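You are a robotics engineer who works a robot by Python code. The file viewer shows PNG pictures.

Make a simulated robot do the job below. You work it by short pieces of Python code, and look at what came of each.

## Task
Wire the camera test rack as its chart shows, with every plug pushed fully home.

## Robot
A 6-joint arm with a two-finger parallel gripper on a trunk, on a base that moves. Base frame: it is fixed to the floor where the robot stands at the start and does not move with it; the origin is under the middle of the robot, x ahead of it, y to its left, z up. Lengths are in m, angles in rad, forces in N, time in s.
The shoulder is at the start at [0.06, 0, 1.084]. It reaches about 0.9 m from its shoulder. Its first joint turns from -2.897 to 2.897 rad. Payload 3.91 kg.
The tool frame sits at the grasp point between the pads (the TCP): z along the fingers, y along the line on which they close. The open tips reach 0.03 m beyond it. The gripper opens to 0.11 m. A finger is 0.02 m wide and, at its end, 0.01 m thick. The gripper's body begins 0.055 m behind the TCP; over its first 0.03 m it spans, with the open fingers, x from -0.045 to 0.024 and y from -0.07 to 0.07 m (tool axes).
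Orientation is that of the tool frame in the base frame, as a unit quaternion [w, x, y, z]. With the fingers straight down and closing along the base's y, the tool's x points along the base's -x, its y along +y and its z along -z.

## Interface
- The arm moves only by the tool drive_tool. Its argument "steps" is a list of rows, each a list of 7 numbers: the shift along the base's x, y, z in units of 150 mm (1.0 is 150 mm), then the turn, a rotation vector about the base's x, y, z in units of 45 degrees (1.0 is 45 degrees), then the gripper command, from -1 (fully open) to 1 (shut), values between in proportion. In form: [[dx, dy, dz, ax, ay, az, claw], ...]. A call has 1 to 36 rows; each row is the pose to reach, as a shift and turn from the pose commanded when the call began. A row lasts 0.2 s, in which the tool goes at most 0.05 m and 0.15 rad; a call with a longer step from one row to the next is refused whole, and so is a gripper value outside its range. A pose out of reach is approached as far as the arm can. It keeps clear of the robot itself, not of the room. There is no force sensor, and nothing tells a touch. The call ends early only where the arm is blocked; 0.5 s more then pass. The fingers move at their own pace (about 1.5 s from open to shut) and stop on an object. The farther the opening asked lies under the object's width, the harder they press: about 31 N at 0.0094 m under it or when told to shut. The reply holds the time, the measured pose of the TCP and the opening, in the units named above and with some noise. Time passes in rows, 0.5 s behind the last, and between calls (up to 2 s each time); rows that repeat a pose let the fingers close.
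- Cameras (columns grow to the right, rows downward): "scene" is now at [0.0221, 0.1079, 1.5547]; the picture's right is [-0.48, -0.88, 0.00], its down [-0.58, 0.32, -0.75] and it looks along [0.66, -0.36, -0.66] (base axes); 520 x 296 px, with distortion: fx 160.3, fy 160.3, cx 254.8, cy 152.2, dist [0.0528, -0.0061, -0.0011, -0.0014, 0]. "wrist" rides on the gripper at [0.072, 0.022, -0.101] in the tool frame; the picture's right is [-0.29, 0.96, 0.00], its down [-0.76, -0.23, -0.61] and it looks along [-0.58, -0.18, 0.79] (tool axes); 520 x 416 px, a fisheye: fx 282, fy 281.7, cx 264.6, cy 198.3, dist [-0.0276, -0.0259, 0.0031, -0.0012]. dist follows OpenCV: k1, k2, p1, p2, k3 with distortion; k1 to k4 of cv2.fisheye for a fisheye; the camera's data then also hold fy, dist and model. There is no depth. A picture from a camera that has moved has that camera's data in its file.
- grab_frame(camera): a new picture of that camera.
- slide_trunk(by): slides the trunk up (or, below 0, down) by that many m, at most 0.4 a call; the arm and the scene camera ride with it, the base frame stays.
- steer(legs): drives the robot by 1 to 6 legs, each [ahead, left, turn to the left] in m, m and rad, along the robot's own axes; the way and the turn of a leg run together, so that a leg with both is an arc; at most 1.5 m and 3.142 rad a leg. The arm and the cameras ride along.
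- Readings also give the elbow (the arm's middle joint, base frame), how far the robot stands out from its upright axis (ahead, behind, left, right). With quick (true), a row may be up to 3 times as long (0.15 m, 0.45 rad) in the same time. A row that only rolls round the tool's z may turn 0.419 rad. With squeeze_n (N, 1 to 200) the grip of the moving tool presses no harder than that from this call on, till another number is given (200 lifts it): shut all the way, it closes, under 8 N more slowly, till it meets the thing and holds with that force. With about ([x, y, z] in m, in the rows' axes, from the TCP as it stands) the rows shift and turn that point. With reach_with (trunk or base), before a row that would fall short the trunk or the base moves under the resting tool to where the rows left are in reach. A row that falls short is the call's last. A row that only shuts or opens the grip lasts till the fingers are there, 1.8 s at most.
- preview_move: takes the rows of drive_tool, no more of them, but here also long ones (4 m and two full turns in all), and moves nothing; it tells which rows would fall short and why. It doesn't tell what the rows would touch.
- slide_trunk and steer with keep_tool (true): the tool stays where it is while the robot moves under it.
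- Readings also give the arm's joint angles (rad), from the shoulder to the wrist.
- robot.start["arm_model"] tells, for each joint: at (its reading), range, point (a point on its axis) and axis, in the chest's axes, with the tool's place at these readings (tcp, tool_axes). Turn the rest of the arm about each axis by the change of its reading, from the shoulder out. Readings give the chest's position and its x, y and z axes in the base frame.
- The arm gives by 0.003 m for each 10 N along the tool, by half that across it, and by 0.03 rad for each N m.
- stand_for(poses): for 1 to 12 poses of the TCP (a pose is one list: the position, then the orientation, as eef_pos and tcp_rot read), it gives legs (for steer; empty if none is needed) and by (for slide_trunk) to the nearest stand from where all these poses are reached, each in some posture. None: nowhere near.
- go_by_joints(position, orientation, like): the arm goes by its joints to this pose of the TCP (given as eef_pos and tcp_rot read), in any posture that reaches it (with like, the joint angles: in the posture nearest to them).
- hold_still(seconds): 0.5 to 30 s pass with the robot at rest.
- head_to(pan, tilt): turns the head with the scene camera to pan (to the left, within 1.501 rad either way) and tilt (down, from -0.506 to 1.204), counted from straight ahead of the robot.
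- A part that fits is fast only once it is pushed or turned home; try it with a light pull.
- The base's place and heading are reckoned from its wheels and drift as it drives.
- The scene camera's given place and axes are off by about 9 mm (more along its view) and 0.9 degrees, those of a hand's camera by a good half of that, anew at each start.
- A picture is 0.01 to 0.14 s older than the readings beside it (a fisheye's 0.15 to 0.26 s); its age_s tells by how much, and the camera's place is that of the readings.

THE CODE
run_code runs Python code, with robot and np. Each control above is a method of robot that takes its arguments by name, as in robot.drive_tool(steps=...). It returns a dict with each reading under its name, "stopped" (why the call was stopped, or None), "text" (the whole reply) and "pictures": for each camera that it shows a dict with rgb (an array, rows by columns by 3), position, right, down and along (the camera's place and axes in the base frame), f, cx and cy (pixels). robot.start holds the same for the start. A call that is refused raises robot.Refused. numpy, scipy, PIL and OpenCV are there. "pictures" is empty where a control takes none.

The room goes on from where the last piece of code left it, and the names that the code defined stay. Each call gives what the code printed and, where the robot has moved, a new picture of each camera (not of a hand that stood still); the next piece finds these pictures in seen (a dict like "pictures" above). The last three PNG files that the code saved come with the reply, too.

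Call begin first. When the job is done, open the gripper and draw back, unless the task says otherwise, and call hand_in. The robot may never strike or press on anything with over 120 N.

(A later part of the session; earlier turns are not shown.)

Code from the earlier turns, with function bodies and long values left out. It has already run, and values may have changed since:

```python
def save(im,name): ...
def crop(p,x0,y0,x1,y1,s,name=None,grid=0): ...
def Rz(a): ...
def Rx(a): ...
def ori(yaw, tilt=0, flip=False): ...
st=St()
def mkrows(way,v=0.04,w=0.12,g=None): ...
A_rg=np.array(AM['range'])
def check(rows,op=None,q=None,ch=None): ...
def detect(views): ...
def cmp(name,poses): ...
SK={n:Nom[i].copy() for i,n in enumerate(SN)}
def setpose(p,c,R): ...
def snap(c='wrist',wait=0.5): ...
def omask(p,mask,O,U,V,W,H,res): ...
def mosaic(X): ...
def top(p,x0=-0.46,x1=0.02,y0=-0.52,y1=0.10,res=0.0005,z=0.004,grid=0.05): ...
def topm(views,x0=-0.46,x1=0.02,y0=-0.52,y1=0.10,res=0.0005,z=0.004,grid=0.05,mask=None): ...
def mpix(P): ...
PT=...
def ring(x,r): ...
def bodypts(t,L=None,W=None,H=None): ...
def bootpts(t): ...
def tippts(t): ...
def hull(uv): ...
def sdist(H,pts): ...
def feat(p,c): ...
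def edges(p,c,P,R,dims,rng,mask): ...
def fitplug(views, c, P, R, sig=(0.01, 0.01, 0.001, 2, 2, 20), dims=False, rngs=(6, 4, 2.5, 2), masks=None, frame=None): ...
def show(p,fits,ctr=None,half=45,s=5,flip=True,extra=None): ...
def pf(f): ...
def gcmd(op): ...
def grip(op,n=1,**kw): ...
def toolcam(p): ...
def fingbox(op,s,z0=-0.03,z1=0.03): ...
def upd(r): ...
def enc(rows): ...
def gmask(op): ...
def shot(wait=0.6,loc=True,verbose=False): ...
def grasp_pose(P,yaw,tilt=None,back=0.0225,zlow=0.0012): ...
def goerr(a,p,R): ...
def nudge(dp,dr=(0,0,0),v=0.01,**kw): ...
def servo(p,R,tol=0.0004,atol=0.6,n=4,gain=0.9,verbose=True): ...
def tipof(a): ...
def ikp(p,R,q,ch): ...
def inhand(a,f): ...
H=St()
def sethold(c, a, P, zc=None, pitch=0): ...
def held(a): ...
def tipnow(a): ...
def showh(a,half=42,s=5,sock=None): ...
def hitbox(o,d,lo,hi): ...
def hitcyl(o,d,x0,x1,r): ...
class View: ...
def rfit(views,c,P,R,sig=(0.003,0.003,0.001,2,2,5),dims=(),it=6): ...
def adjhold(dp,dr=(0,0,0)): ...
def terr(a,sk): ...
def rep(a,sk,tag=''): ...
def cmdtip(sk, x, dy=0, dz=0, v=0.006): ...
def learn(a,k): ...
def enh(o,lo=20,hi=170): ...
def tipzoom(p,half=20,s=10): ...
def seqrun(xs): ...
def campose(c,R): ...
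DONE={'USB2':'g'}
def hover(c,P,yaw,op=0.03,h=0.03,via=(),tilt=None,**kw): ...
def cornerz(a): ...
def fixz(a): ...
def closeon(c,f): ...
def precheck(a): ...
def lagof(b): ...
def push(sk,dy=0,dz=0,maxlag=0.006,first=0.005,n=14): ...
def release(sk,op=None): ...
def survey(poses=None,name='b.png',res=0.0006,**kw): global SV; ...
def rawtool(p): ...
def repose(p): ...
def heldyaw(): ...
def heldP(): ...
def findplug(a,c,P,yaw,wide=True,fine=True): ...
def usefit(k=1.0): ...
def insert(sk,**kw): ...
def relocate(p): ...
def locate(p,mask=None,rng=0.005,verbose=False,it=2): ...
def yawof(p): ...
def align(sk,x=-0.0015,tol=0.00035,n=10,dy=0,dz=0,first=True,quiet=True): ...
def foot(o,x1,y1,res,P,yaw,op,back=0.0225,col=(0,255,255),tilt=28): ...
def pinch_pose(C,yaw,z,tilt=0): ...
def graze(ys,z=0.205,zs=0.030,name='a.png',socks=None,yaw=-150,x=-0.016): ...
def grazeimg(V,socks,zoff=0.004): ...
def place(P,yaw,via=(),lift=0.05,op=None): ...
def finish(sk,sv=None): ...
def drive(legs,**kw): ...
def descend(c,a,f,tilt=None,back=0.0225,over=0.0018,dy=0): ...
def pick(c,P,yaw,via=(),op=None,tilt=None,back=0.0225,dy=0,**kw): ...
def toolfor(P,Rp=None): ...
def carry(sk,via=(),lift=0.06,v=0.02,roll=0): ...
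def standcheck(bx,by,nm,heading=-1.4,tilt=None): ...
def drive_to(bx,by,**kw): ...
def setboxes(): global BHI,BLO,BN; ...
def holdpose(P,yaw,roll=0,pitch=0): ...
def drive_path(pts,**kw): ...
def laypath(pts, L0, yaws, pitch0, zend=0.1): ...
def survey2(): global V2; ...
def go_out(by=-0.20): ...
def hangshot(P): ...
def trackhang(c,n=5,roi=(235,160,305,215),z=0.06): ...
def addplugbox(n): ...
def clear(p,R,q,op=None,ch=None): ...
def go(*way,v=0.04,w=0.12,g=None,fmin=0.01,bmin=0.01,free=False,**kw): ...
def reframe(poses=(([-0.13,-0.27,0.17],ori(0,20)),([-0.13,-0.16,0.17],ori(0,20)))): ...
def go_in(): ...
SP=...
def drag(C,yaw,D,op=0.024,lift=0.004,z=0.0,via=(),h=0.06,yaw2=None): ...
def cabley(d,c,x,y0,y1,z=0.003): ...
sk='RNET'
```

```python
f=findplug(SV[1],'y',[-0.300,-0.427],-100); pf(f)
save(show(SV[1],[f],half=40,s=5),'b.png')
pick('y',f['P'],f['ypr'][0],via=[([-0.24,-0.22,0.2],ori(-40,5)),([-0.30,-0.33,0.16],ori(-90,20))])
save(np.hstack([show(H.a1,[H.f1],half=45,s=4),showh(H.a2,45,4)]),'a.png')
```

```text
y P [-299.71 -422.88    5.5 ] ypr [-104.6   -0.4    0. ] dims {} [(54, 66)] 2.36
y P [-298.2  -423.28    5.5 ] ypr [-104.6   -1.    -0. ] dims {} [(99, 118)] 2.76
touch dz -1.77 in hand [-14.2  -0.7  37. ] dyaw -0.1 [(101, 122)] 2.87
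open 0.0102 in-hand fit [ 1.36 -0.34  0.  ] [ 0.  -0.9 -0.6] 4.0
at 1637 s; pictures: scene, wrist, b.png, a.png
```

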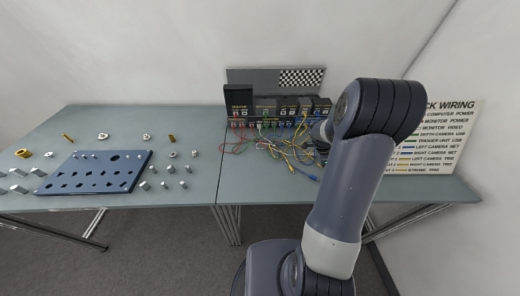

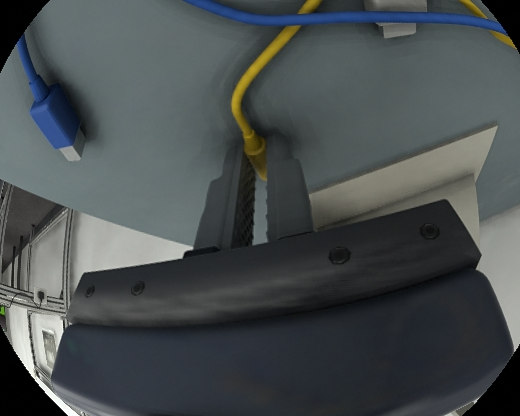

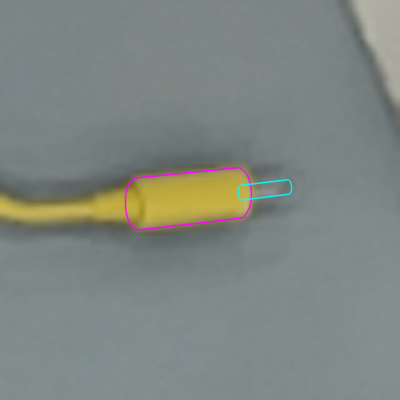

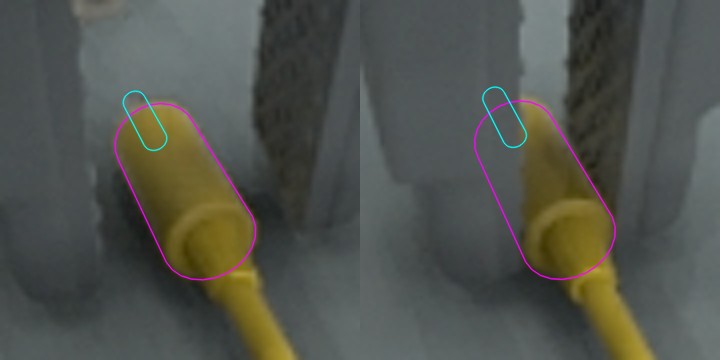

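```python
sk='RTRIG'
a=carry(sk,via=[([-0.25,-0.37,0.11],-60),([-0.16,-0.385,0.135],-10,15),([-0.09,-0.425,0.13],0,20)],lift=0.07,roll=20)
```

```text
{'fobs': (0.007, 'rack'), 'fing': (0.007, 'rack'), 'body': (0.0, 'chart10'), 'wrist': (0.0307, 'chart11'), 'arm': (0.0522, 'chart12'), 'jm': 0.867, 'err': 0.0, 'dq': 0.13, 'q': array([ 0.27,  0.87,  0.  ,  0.91, -0.21,  0.8 , -0.27])}
Traceback (most recent call last):
  File "code153", line 2, in <module>
    a=carry(sk,via=[([-0.25,-0.37,0.11],-60),([-0.16,-0.385,0.135],-10,15),([-0.09,-0.425,0.13],0,20)],lift=0.07,roll=20)
  File "code81", line 12, in carry
    go(*way,v=v,w=0.1,fmin=-0.008,bmin=0.004,free=False)
    ~~^^^^^^^^^^^^^^^^^^^^^^^^^^^^^^^^^^^^^^^^^^^^^^^^^^
  File "code117", line 22, in go
    raise RuntimeError('unsafe '+str(c))
RuntimeError: unsafe {'fobs': (0.0157, 'pRNET'), 'fing': (0.0157, 'pRNET'), 'body': (0.0, 'chart10'), 'wrist': (0.0307, 'chart11'), 'arm': (0.0522, 'chart12'), 'jm': 0.867, 'err': 0.0, 'dq': 0.13, 'q': array([ 0.28,  0.8 ,  0.  ,  1.03, -0.22,  0.74, -0.27])}
at 1637 s; pictures: none, as the robot has not moved
```

```python
def testpath(sk,via,roll,lift=0.07):
    S_=SK[sk]; tl=PT[H.c]['tl']
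    way=[(st.p+[0,0,lift],st.R)]+[holdpose(*w) for w in via]+[holdpose(S_+[-0.045,0,0.01],0,roll),holdpose(S_+[-tl-0.012,0,0],0,roll),holdpose(S_,0,roll)]
    for k in range(1,len(way)+1):
        c=check(mkrows(way[:k],0.02,0.1)); c.pop('q'); print(k,c)
via=[([-0.25,-0.35,0.11],-60),([-0.16,-0.36,0.135],-15,18),([-0.085,-0.41,0.13],-5,24)]
testpath(sk,via,24)
```

```text
1 {'fobs': (0.0506, 'chart1'), 'fing': (0.0164, 'table'), 'body': (0.0449, 'chart5'), 'wrist': (0.0732, 'chart5'), 'arm': (0.1158, 'chart9'), 'jm': 0.867, 'err': 0.0, 'dq': 0.04}
2 {'fobs': (0.0506, 'chart1'), 'fing': (0.0164, 'table'), 'body': (0.0449, 'chart5'), 'wrist': (0.0732, 'chart5'), 'arm': (0.1158, 'chart9'), 'jm': 0.867, 'err': 0.0, 'dq': 0.09}
3 {'fobs': (0.0506, 'chart1'), 'fing': (0.0164, 'table'), 'body': (0.0449, 'chart5'), 'wrist': (0.0732, 'chart5'), 'arm': (0.1158, 'chart9'), 'jm': 0.867, 'err': 0.0, 'dq': 0.11}
4 {'fobs': (0.0435, 'pRNET'), 'fing': (0.0164, 'table'), 'body': (0.0247, 'chart10'), 'wrist': (0.065, 'chart11'), 'arm': (0.1077, 'chart12'), 'jm': 0.867, 'err': 0.0, 'dq': 0.11}
5 {'fobs': (0.0188, 'pRNET'), 'fing': (0.0164, 'table'), 'body': (0.0207, 'chart9'), 'wrist': (0.0389, 'chart10'), 'arm': (0.066, 'chart12'), 'jm': 0.867, 'err': 0.0, 'dq': 0.11}
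6 {'fobs': (0.0135, 'pRNET'), 'fing': (0.0135, 'pRNET'), 'body': (0.0207, 'chart9'), 'wrist': (0.0389, 'chart10'), 'arm': (0.0632, 'chart12'), 'jm': 0.867, 'err': 0.0, 'dq': 0.11}
7 {'fobs': (0.007, 'rack'), 'fing': (0.007, 'rack'), 'body': (0.0162, 'rack'), 'wrist': (0.0366, 'rack'), 'arm': (0.0632, 'chart12'), 'jm': 0.867, 'err': 0.0, 'dq': 0.11}
at 1637 s; pictures: none, as the robot has not moved
```

```python
a=carry(sk,via=via,lift=0.07,roll=24)
```

```text
{'fobs': (0.007, 'rack'), 'fing': (0.007, 'rack'), 'body': (0.0162, 'rack'), 'wrist': (0.0366, 'rack'), 'arm': (0.0632, 'chart12'), 'jm': 0.867, 'err': 0.0, 'dq': 0.11, 'q': array([ 0.24,  0.86,  0.  ,  0.94, -0.32,  0.77, -0.21])}
   tip [-12.19  -0.52  -0.27] ypr [  0.2   0.3 -23.9] lag [ 0.1  0.3 -1. ] (36, 0.036) 0.0102
in-hand fit now [ 1.03 -0.1   0.  ] [ 0.  -0.2  0.3] 4.2 open 0.0102
at 1644 s; pictures: scene, wrist, a.png
```

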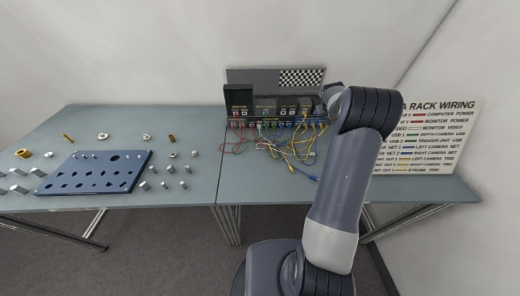

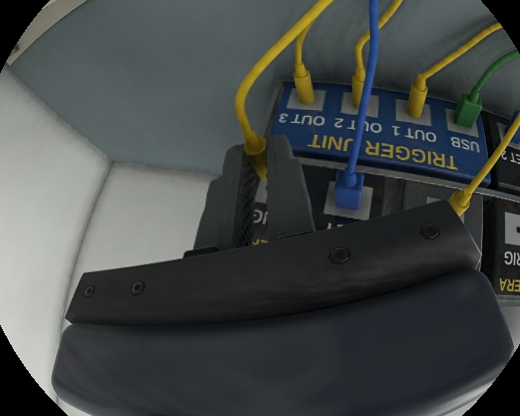

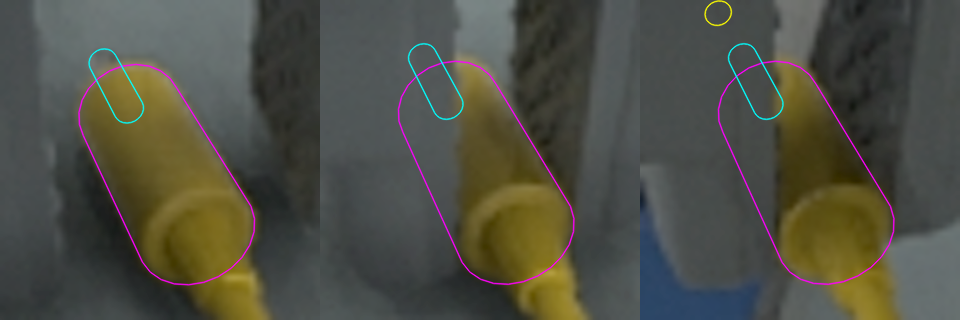

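```python
usefit(0.45); ok=insert(sk)
```

```text
x adj 0.54
  align1 tip [-1.47  0.04 -0.24] ypr [  0.2  -0.2 -23.9] lag [0.1 0.1 0.4] (35, 0.038) 0.0102
  push tip [ 2.96  0.04 -0.32] ypr [  0.1  -0.  -23.9] lag [0.6 0.1 0.3] (35, 0.047) 0.0102
  push tip [ 5.24  0.06 -0.31] ypr [  0.1  -0.1 -23.9] lag [1.3 0.1 0.5] (34, 0.049) 0.0102
  push tip [ 7.12  0.08 -0.27] ypr [  0.    0.1 -23.9] lag [ 2.3 -0.1  0.6] (35, 0.032) 0.0102
  push tip [ 8.58  0.07 -0.31] ypr [ -0.1   0.3 -23.9] lag [ 3.8 -0.2  0.6] (35, 0.032) 0.0102
  push tip [10.9   0.07 -0.28] ypr [ -0.1   0.4 -23.9] lag [ 3.6 -0.2  0.6] (34, 0.046) 0.0102
  push tip [13.06  0.07 -0.25] ypr [  0.    0.6 -23.8] lag [ 3.8 -0.1  0.7] (34, 0.041) 0.0102
  push tip [13.08  0.06 -0.27] ypr [ -0.2   0.8 -23.8] lag [ 5.9 -0.3  0.7] (36, 0.037) 0.0102
  push tip [13.09  0.05 -0.28] ypr [ -0.2   0.8 -23.8] lag [ 6.  -0.4  0.9] (35, 0.034) 0.0102
home? True
at 1655 s; pictures: scene, wrist, a.png
```

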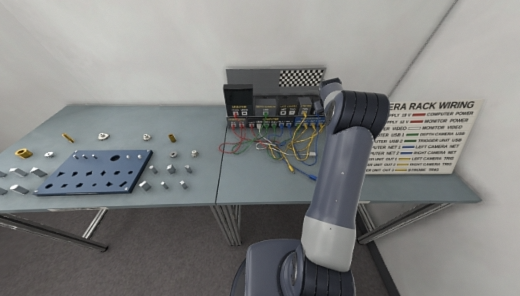

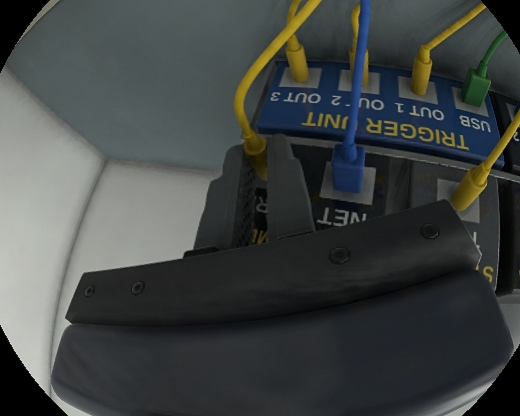

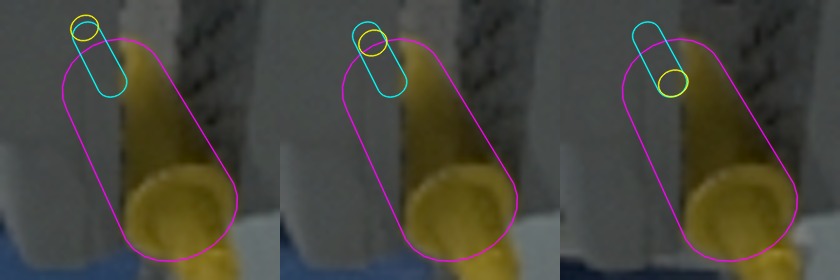

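```python
b=H.bs[-1]; nudge([-(lagof(b)[0]-0.0008),0,0],v=0.01); b=shot(wait=0.5); rep(b,sk,'relax')
grip(0.021); H.b0=shot(wait=0.5); DONE[sk]='y'
upv=np.array([0,np.sin(np.radians(24)),np.cos(np.radians(24))]); print(st.R[:,1]@upv)
go((st.p-st.R[:,2]*0.02+upv*0.015,None),fmin=0.001,bmin=0.001,v=0.012)
go((st.p+[-0.015,0.04,0.04],None),g=1); addplugbox(sk)
go(([-0.1,-0.32,0.21],ori(0,10)))
survey(SP[::-1],res=0.0007)
```

```text
relax tip [13.06  0.16 -0.05] ypr [  0.1   0.2 -23.8] lag [ 1.1 -0.3  1.1] (34, 0.033) 0.0102
-0.002825939516739959
at 1669 s; pictures: scene, wrist, b.png
```

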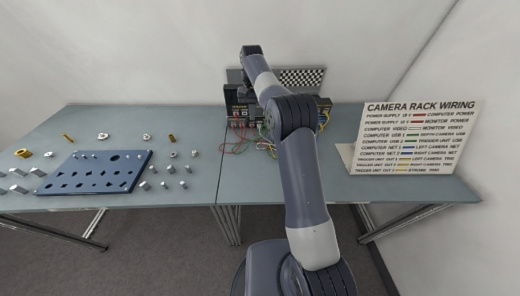

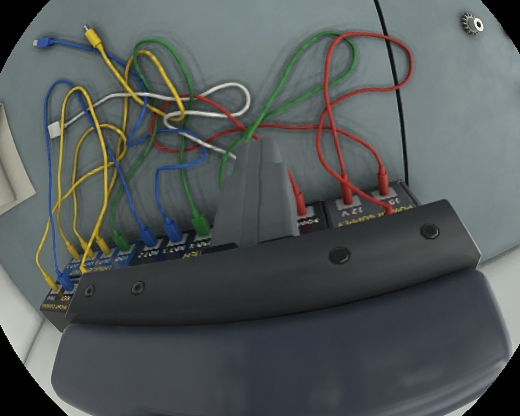

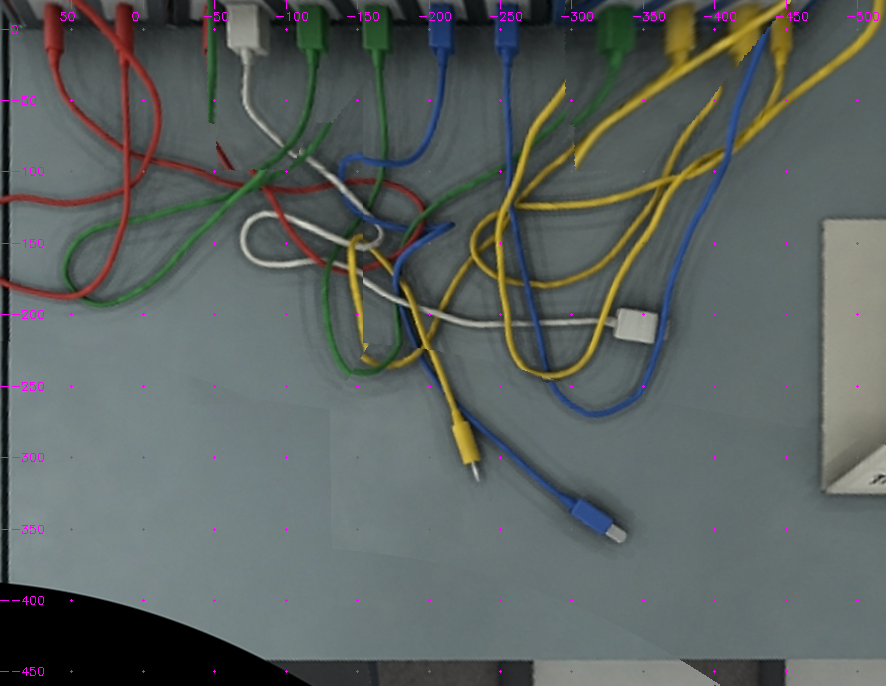

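```python
V=[]
for p,R in (([-0.15,-0.33,0.15],ori(0,-8)),([-0.16,-0.20,0.15],ori(0,-8))):
    go((p,R)); V.append(shot())
save(top(V[0],-0.33,-0.10,-0.42,-0.14,0.0003,0.004,0.02),'a.png')
save(top(V[1],-0.33,-0.08,-0.33,-0.05,0.0003,0.004,0.02),'b.png')
print([ (a['position'].round(3),a['ok']) for a in V])
```

```text
[(array([-0.201, -0.308,  0.26 ]), False), (array([-0.214, -0.177,  0.259]), False)]
at 1674 s; pictures: scene, wrist, a.png, b.png
```

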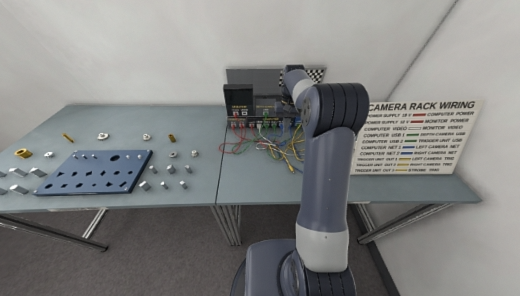

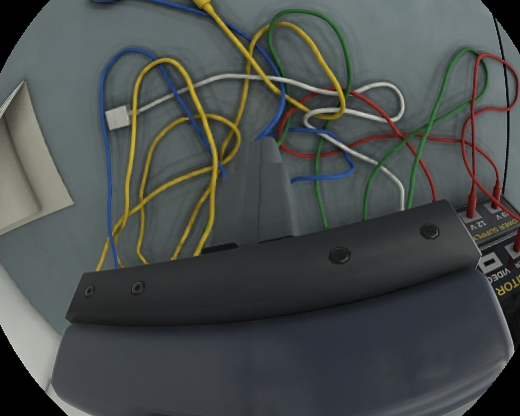

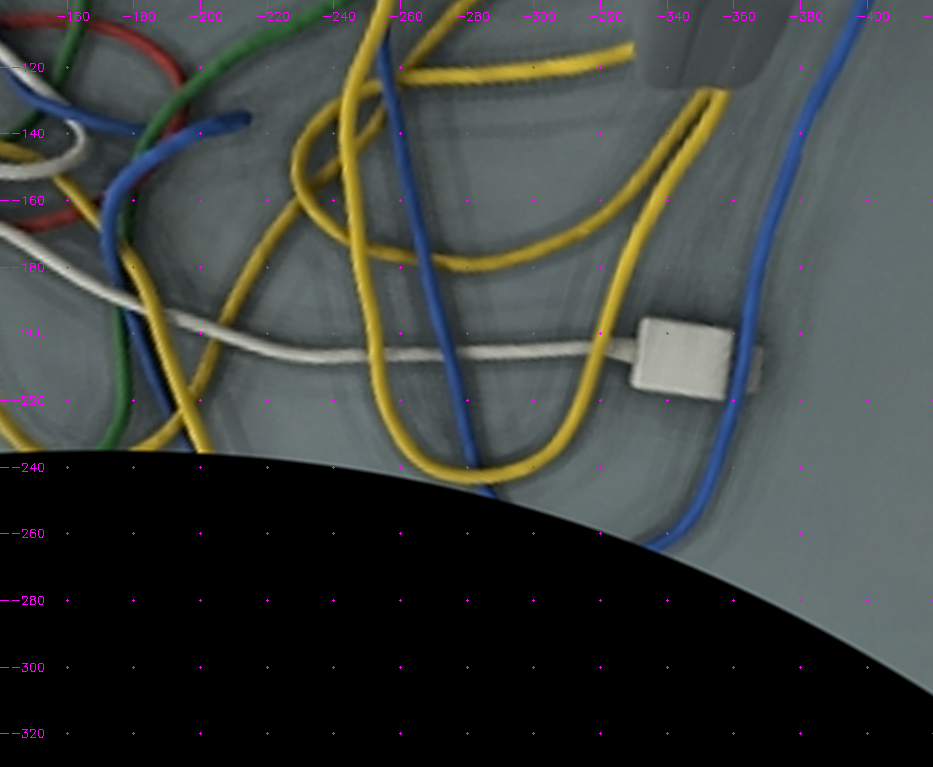

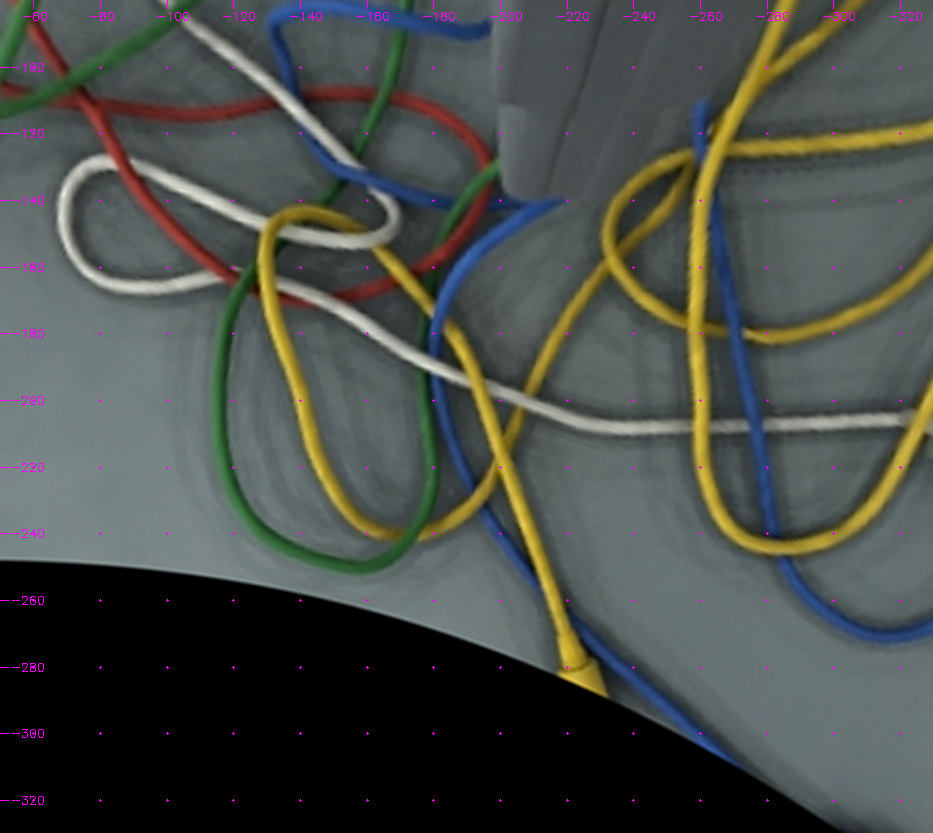

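```python
go(([-0.28,-0.29,0.10],ori(0,-10))); a=shot(); V.append(a)
fy=findplug(a,'y',[-0.305,-0.231],-165); pf(fy)
fb=findplug(a,'b',[-0.350,-0.325],-125); pf(fb)
save(top(a,-0.38,-0.24,-0.37,-0.18,0.0002,0.005,0.02),'a.png')
save(np.hstack([show(a,[fy],half=45,s=5),show(a,[fb],half=45,s=5)]),'b.png')
```

```text
y P [-304.62 -230.84    5.5 ] ypr [-161.5   -0.3   -0. ] dims {} [(91, 105)] 3.15
b P [-350.63 -324.13    6.1 ] ypr [-125.    -0.9    0. ] dims {} [(100, 114)] 2.92
at 1676 s; pictures: scene, wrist, a.png, b.png
```

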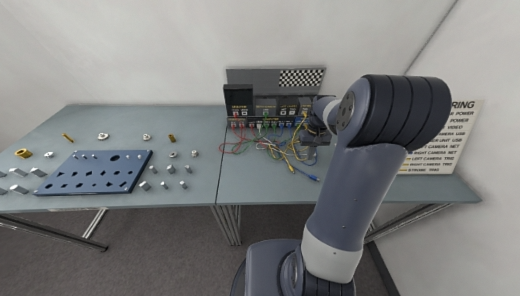

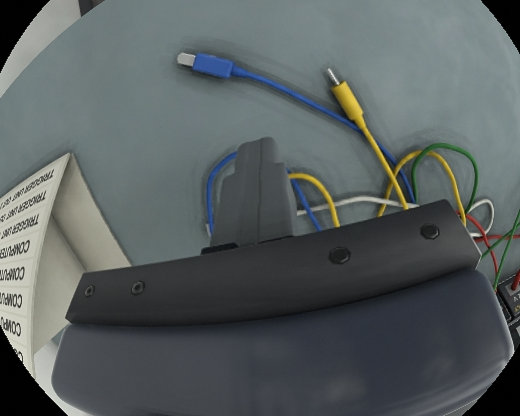

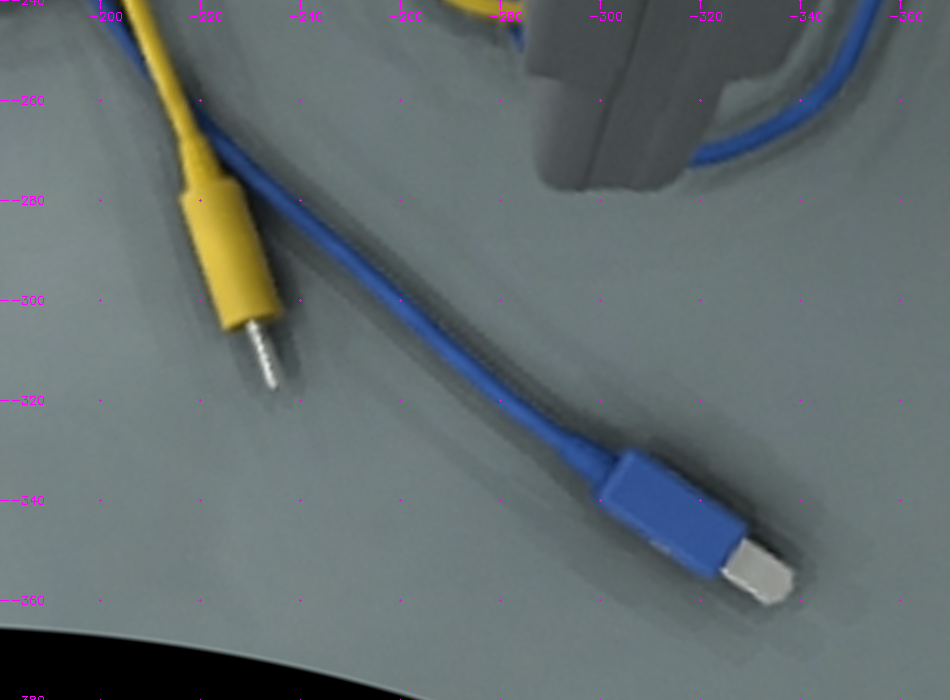

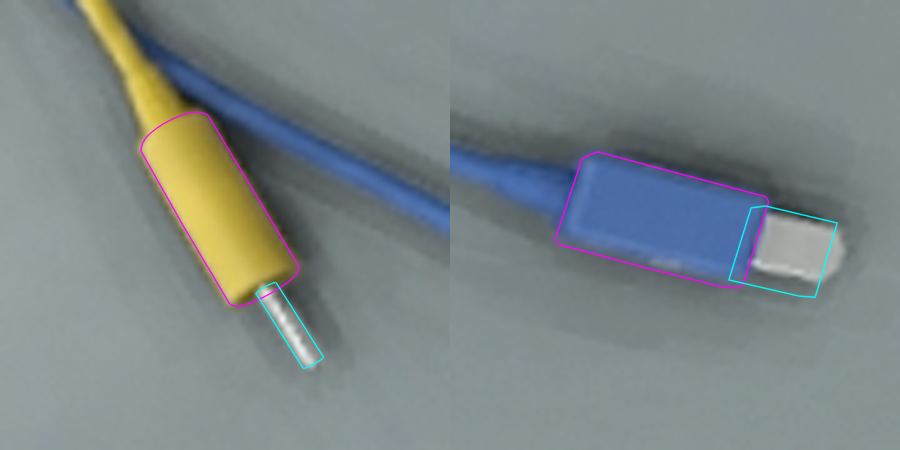

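```python
C=fy['P'][:2]+0.001*np.array([np.cos(np.radians(-161.5)),np.sin(np.radians(-161.5))])
drag(C,18.5,[-0.330,-0.185],op=0.020,lift=0.004,z=0.0025,yaw2=42)
go(([-0.28,-0.20,0.10],ori(0,-10)),g=1); a=shot()
save(top(a,-0.38,-0.22,-0.30,-0.10,0.00025,0.005,0.02),'a.png')
```

```text
pinch 0.0106
at 1687 s; pictures: scene, wrist, a.png
```

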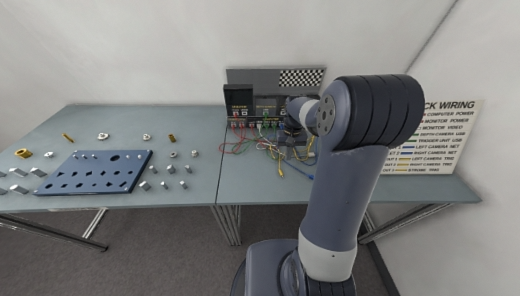

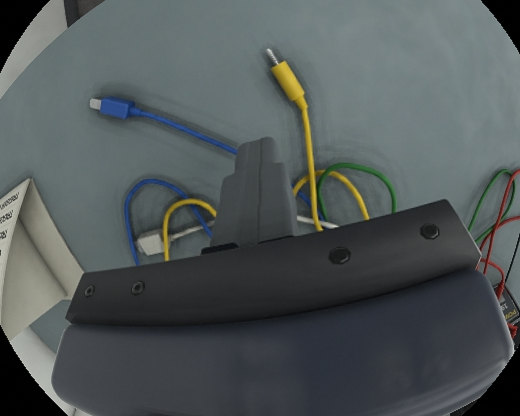

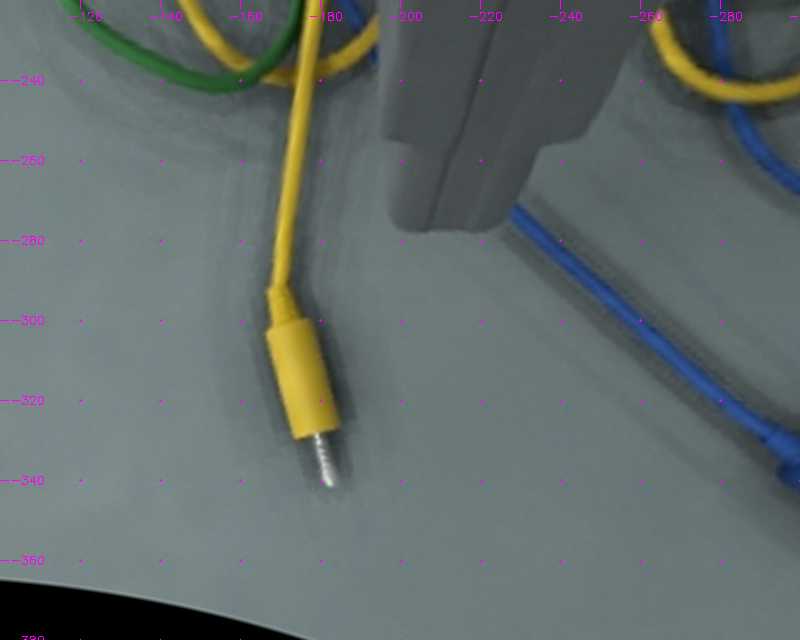

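```python
fy=findplug(a,'y',[-0.328,-0.179],-166); pf(fy)
via=[([-0.29,-0.18,0.16],ori(-60,5)),([-0.30,-0.175,0.14],ori(-120,15))]
gp,gR=grasp_pose(fy['P'],fy['ypr'][0])
print(check(mkrows([(np.array(p),R) for p,R in via]+[(gp+[0,0,0.06],gR),(gp,gR)],0.04,0.12)))
print(A_rg)
```

```text
y P [-328.32 -179.3     5.5 ] ypr [-165.    -0.9    0. ] dims {} [(94, 109)] 2.56
{'fobs': (0.2221, 'pDUSB'), 'fing': (0.0008, 'table'), 'body': (0.056, 'table'), 'wrist': (0.0702, 'table'), 'arm': (0.1286, 'pDUSB'), 'jm': -0.013, 'err': 0.0, 'dq': 0.14, 'q': array([-0.13,  0.73,  0.  ,  1.45, -0.07,  1.44,  3.01])}
[[-2.8623  2.8623]
 [-1.4661  2.0595]
 [ 0.      0.    ]
 [ 0.0349  2.6529]
 [-2.8623  2.8623]
 [-2.0071  2.0071]
 [-3.002   3.002 ]]
at 1687 s; pictures: none, as the robot has not moved
```

```python
_gp=grasp_pose
def grasp_pose(P,yaw,tilt=None,back=0.0225,zlow=0.0012):
    yo=globals().get('YOFF',0)
    c=np.array([P[0],P[1],0.])-0.016*Rz(yaw)[:,0]; P2=c+0.016*Rz(yaw+yo)[:,0]
    return _gp(P2,yaw+yo,tilt,back,zlow)
YOFF=6
try:
    pick('y',fy['P'],fy['ypr'][0],via=via)
finally:
    YOFF=0
save(np.hstack([show(H.a1,[H.f1],half=45,s=4),showh(H.a2,45,4)]),'a.png')
```

```text
y P [-325.58 -179.86    5.5 ] ypr [-165.3    0.6   -0. ] dims {} [(97, 117)] 3.06
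touch dz -0.11 in hand [-12.4  -2.9  36. ] dyaw -6.5 [(101, 122)] 3.61
open 0.0107 in-hand fit [ 0.25 -0.33  0.  ] [ 0.   0.5 -1.2] 4.4
at 1698 s; pictures: scene, wrist, a.png
```

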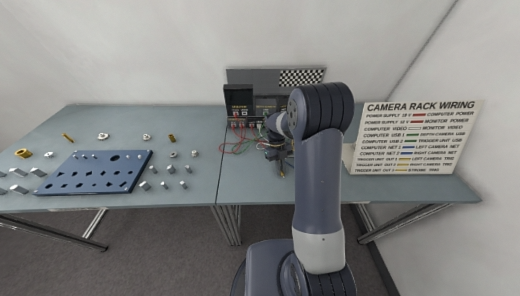

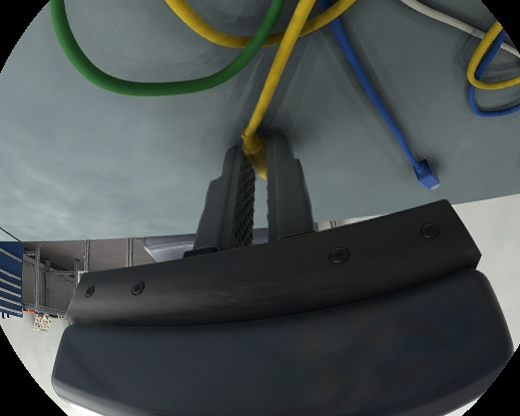

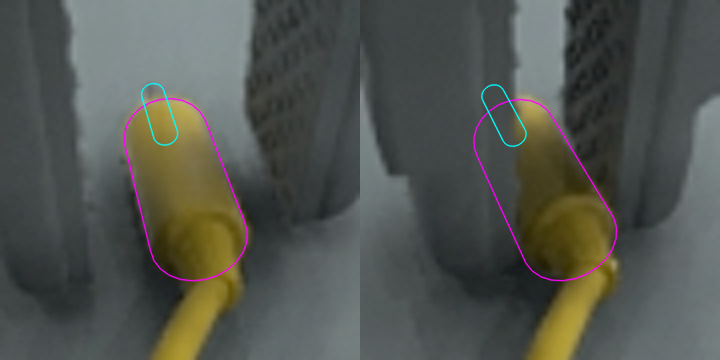

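```python
sk='LTRIG'; H.Rs=Rx(0)
go((st.p+[0.01,0,0.06],st.R),holdpose([-0.26,-0.21,0.10],-110),holdpose([-0.19,-0.23,0.12],-40),holdpose([-0.12,-0.245,0.125],0),v=0.018,w=0.1,fmin=-0.008,bmin=0.004)
a=shot(); precheck(a)
s=snap('scene'); crop(s,210,90,350,200,6,'a.png')
```

```text
in-hand fit now [ 1.39 -0.    0.  ] [ 0.  -0.1  0.7] 4.9 open 0.0107
at 1706 s; pictures: scene, wrist, a.png
```

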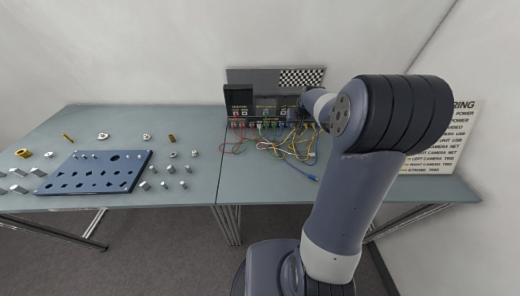

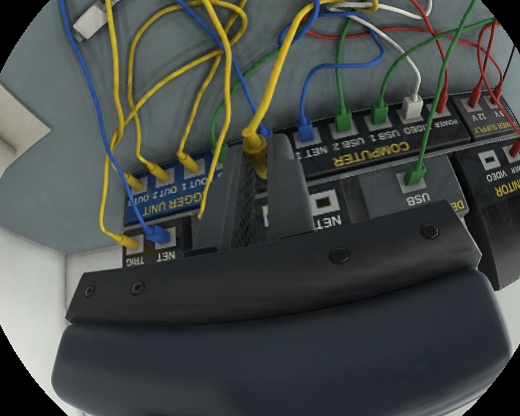

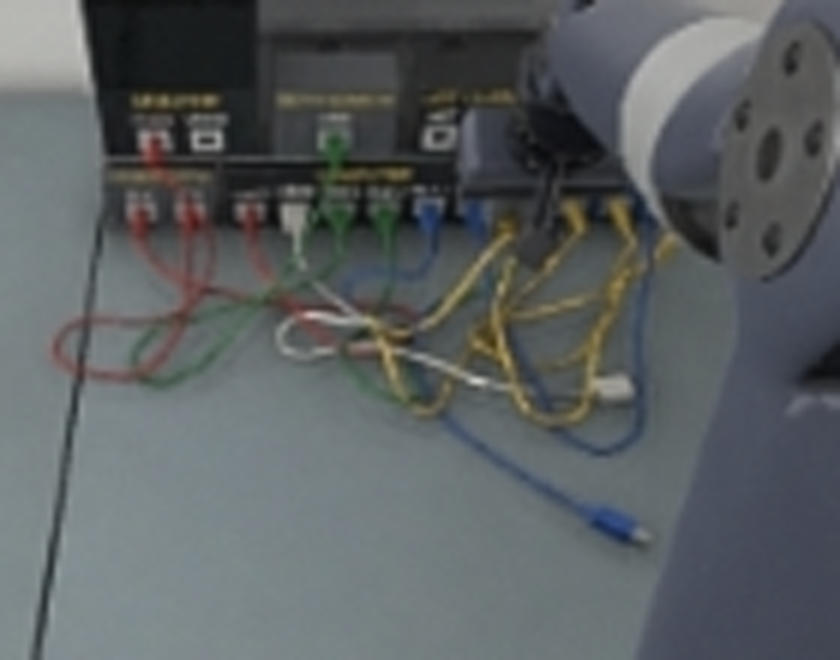

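```python
a=carry(sk,lift=0,v=0.015)
s=snap('scene'); crop(s,210,90,350,200,6,'b.png')
```

```text
{'fobs': (0.0049, 'rack'), 'fing': (0.0049, 'rack'), 'body': (0.0247, 'rack'), 'wrist': (0.0398, 'rack'), 'arm': (0.1288, 'rack'), 'jm': 0.951, 'err': 0.0, 'dq': 0.08, 'q': array([ 0.09,  0.8 ,  0.  ,  0.99,  0.07,  0.86, -0.14])}
   tip [-11.84   0.01  -0.85] ypr [ 0.1 -0.   0.2] lag [-0.1  0.   0.6] (99, 0.032) 0.0107
in-hand fit now [ 1.55  0.18 -0.  ] [ 0.  -0.5  0.7] 4.7 open 0.0107
at 1710 s; pictures: scene, wrist, a.png, b.png
```

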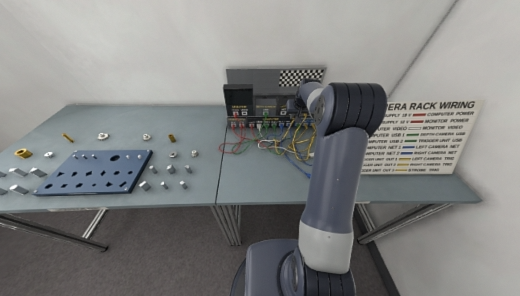

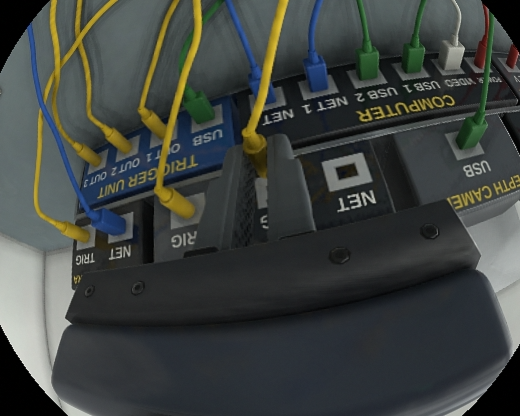

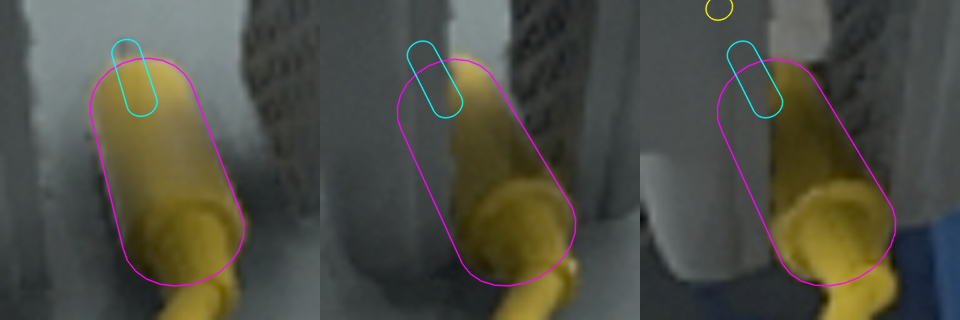

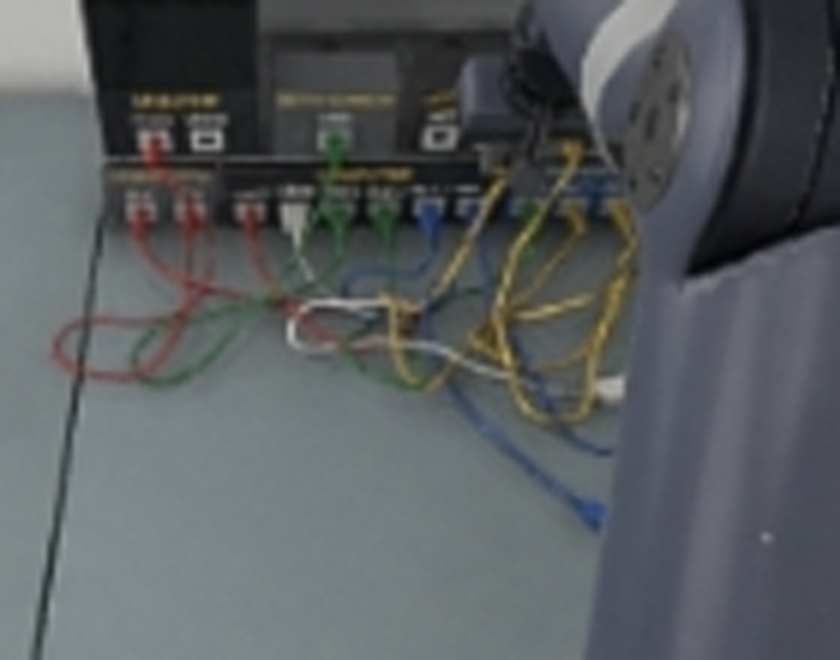

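```python
usefit(0.5); ok=insert(sk)
```

```text
x adj 0.45
  align5 tip [-2.31  0.21  0.11] ypr [ 0.1 -0.1  0.2] lag [ 0.9 -0.1 -0. ] (101, 0.034) 0.0107
  push tip [2.3  0.22 0.45] ypr [ 0.2 -0.2  0.2] lag [ 1.3  0.  -0.3] (103, 0.029) 0.0107
  push tip [4.83 0.2  0.44] ypr [ 0.2 -0.2  0.3] lag [ 1.7 -0.1 -0.6] (104, 0.029) 0.0107
  push tip [6.78 0.21 0.46] ypr [0.2 0.1 0.3] lag [ 2.7 -0.2 -1. ] (102, 0.033) 0.0107
  push tip [8.31 0.2  0.45] ypr [0.2 0.2 0.3] lag [ 4.1 -0.3 -1.4] (97, 0.028) 0.0107
  push tip [11.48  0.2   0.42] ypr [0.2 0.2 0.3] lag [ 2.8 -0.5 -1.7] (98, 0.032) 0.0107
  push tip [12.47  0.19  0.33] ypr [0.2 0.3 0.3] lag [ 4.8 -0.6 -1.9] (98, 0.025) 0.0107
  push tip [12.49  0.19  0.24] ypr [0.2 0.5 0.3] lag [ 5.9 -0.7 -2.1] (98, 0.028) 0.0107
  push tip [12.49  0.18  0.23] ypr [0.2 0.5 0.3] lag [ 6.  -0.8 -2.3] (98, 0.03) 0.0107
home? True
at 1726 s; pictures: scene, wrist, a.png
```

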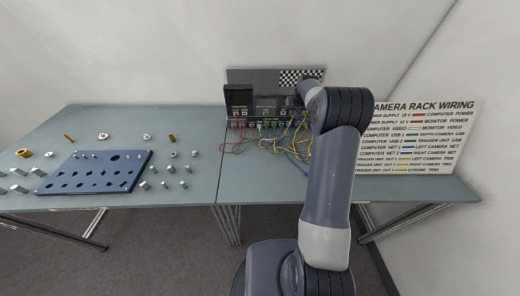

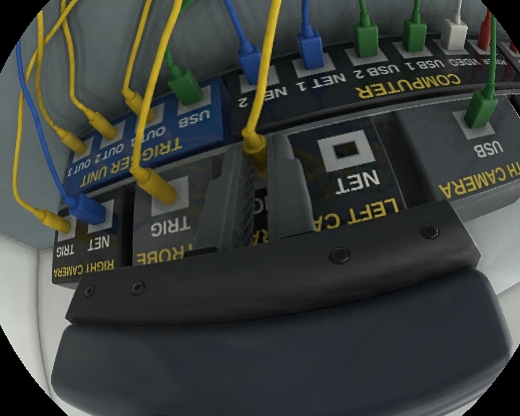

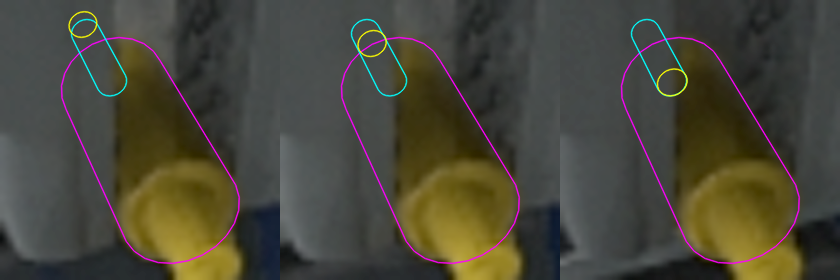

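```python
finish(sk); addplugbox(sk)
V=[]
for p,R in (([-0.17,-0.19,0.16],ori(0,-8)),([-0.18,-0.30,0.16],ori(0,-8))):
    go((p,R)); V.append(shot())
save(top(V[1],-0.30,-0.10,-0.42,-0.14,0.0003,0.004,0.02),'a.png')
save(top(V[0],-0.30,-0.08,-0.33,-0.05,0.0003,0.004,0.02),'b.png')
print([ (a['position'].round(3),a['ok']) for a in V])
```

```text
relax tip [12.5   0.19  0.28] ypr [ 0.1 -0.1  0.2] lag [ 1.1 -0.8 -1.4] (100, 0.03) 0.0107
[(array([-0.223, -0.168,  0.269]), False), (array([-0.232, -0.279,  0.268]), False)]
at 1733 s; pictures: scene, wrist, a.png, b.png
```

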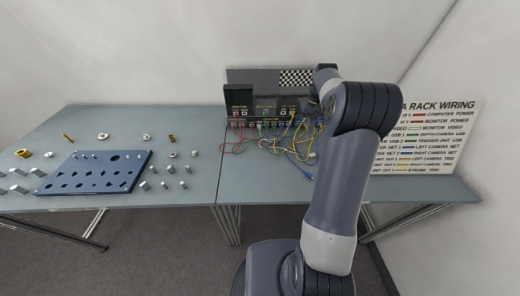

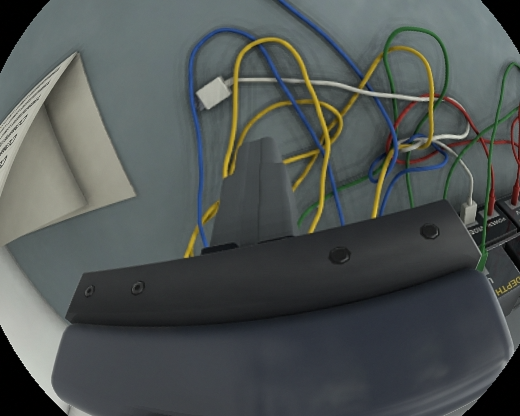

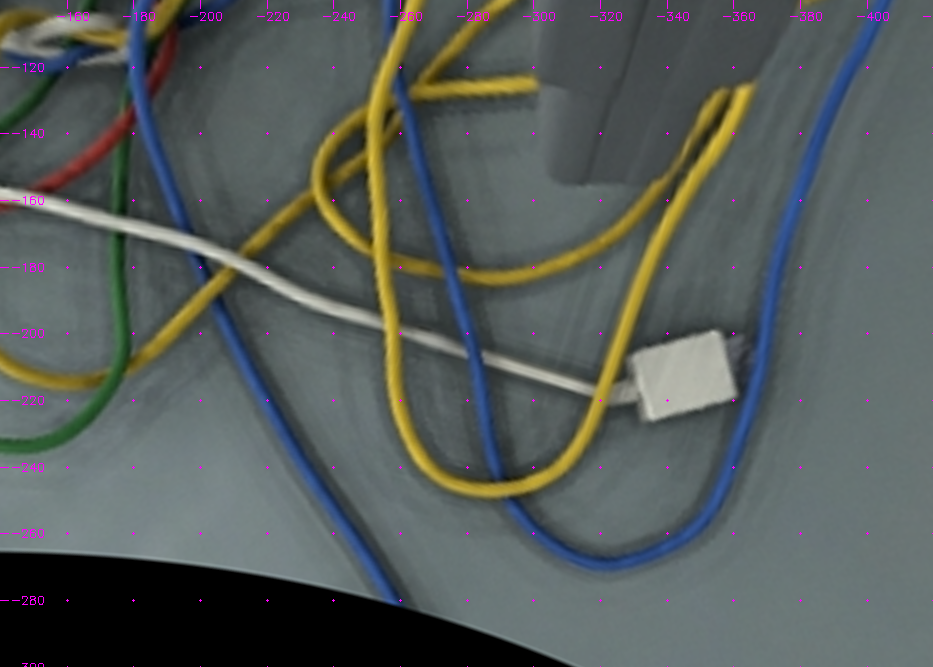

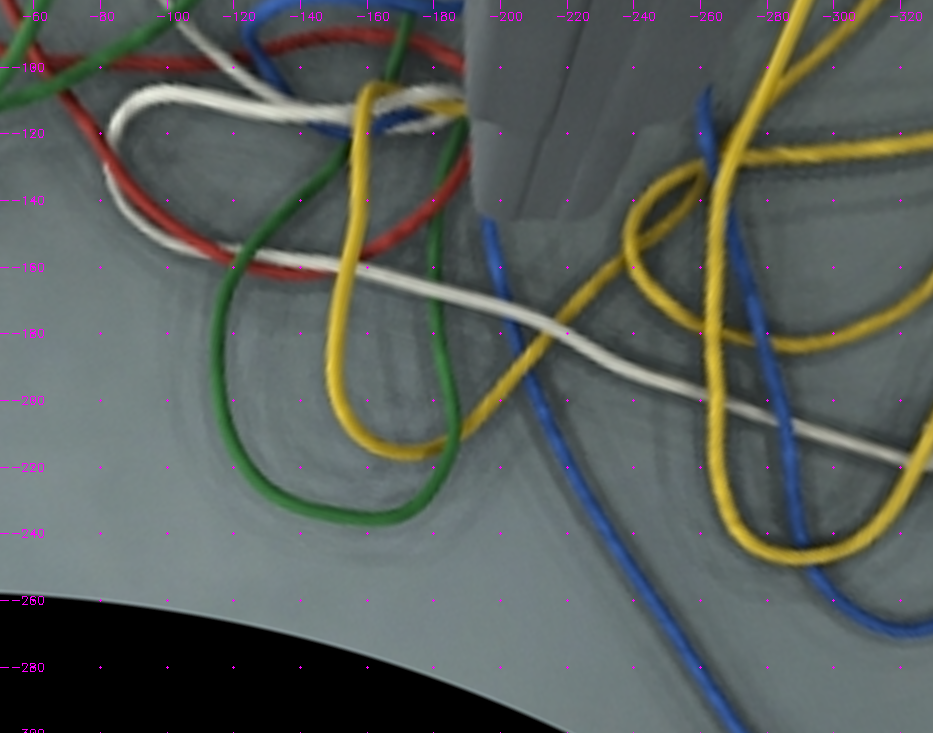

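```python
C=[-0.191,-0.235]; pp,pR=pinch_pose(C,67,0.002)
go(([-0.2,-0.24,0.17],ori(40,0)),(pp+[0,0,0.07],pR),g=gcmd(0.017)); go((pp+[0,0,0.025],pR),fmin=0.003,v=0.015); a=shot(wait=0.8)
def tipmark(a,C,yaw,op,z=0.002):
    o=[]
    for s in (1,-1):
        q=np.array([[x,s*y,0] for x in (-0.01,0.01) for y in (op/2,op/2+0.01)])@Rz(yaw).T+[C[0],C[1],z]; o.append(q)
    return o
save(show(a,[],ctr=np.array([C[0],C[1],0.005]),half=75,s=5,extra=tipmark(a,C,67,0.017)),'a.png')
```

```text
at 1738 s; pictures: scene, wrist, a.png
```

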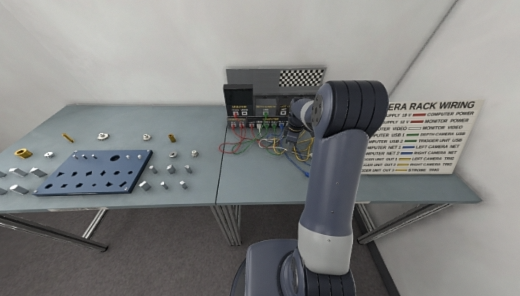

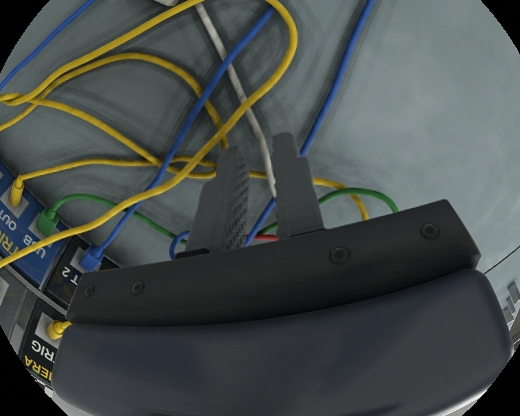

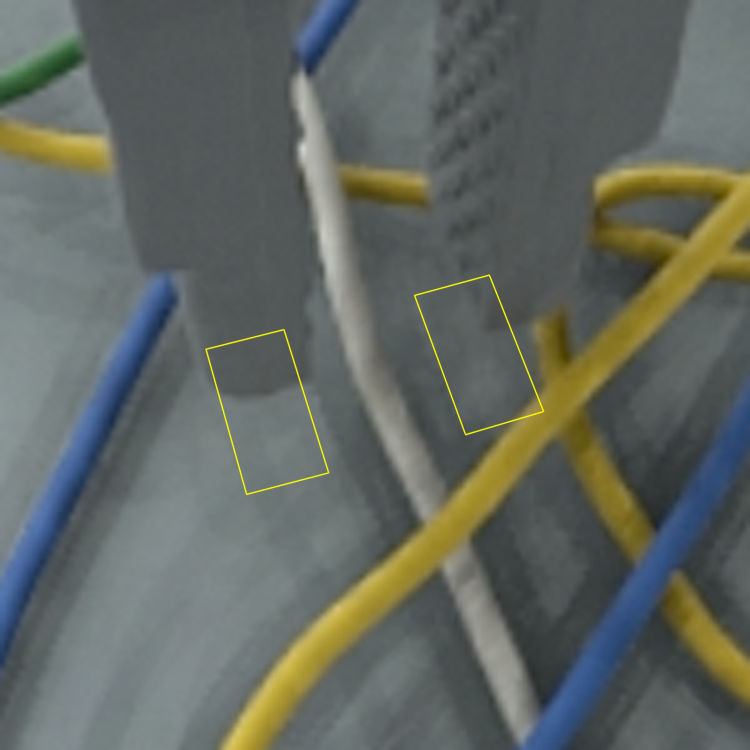

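```python
C=[-0.1903,-0.233]; pp,pR=pinch_pose(C,67,0.002); b=a['cp']-a['vp']; print(b*1000)
go((pp+b,pR),v=0.006,fmin=-0.006); print('lag',(st.mp-(st.p-b))*1000)
grip(0); print('pinch',st.r['opening'])
assert 0.002<st.r['opening']<0.005
go(pinch_pose([-0.195,-0.225],67,0.025),pinch_pose([-0.215,-0.17],70,0.05),v=0.01,fmin=-0.006)
a=shot(); s=snap('scene'); crop(s,210,90,350,200,6,'a.png')
```

```text
[ 0.4115 -0.2918 -1.0223]
lag [ 0.2436 -0.4293  1.5689]
pinch 0.0028
at 1743 s; pictures: scene, wrist, a.png
```

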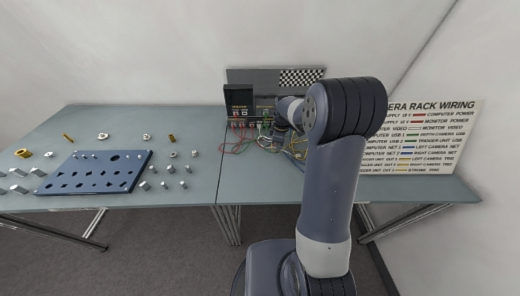

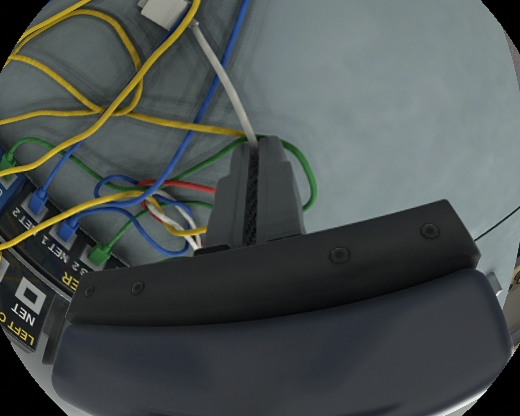

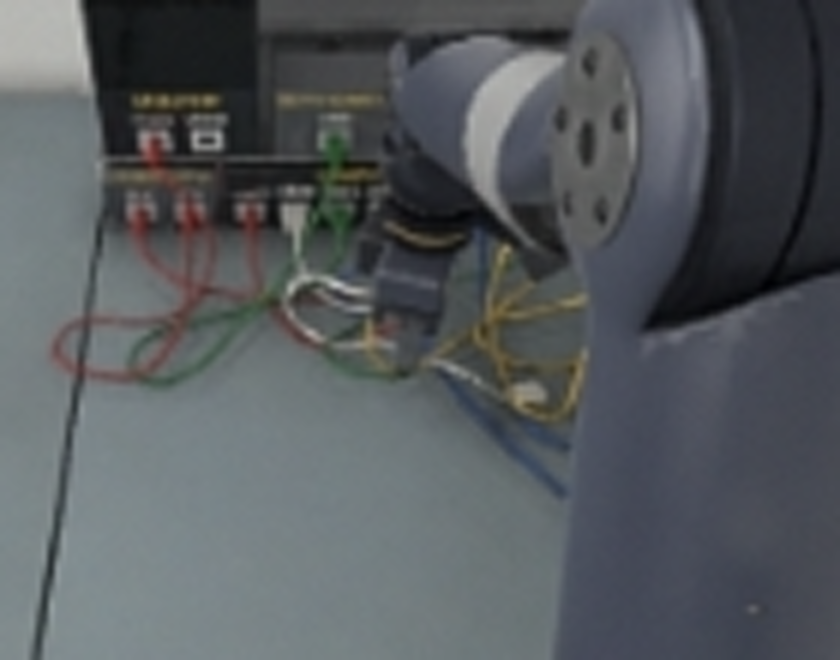

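```python
go(pinch_pose([-0.235,-0.135],65,0.06),pinch_pose([-0.255,-0.105],55,0.075),v=0.01,fmin=-0.006)
a=shot(); s=snap('scene'); crop(s,210,90,350,200,6,'a.png')
```

```text
at 1747 s; pictures: scene, wrist, a.png
```

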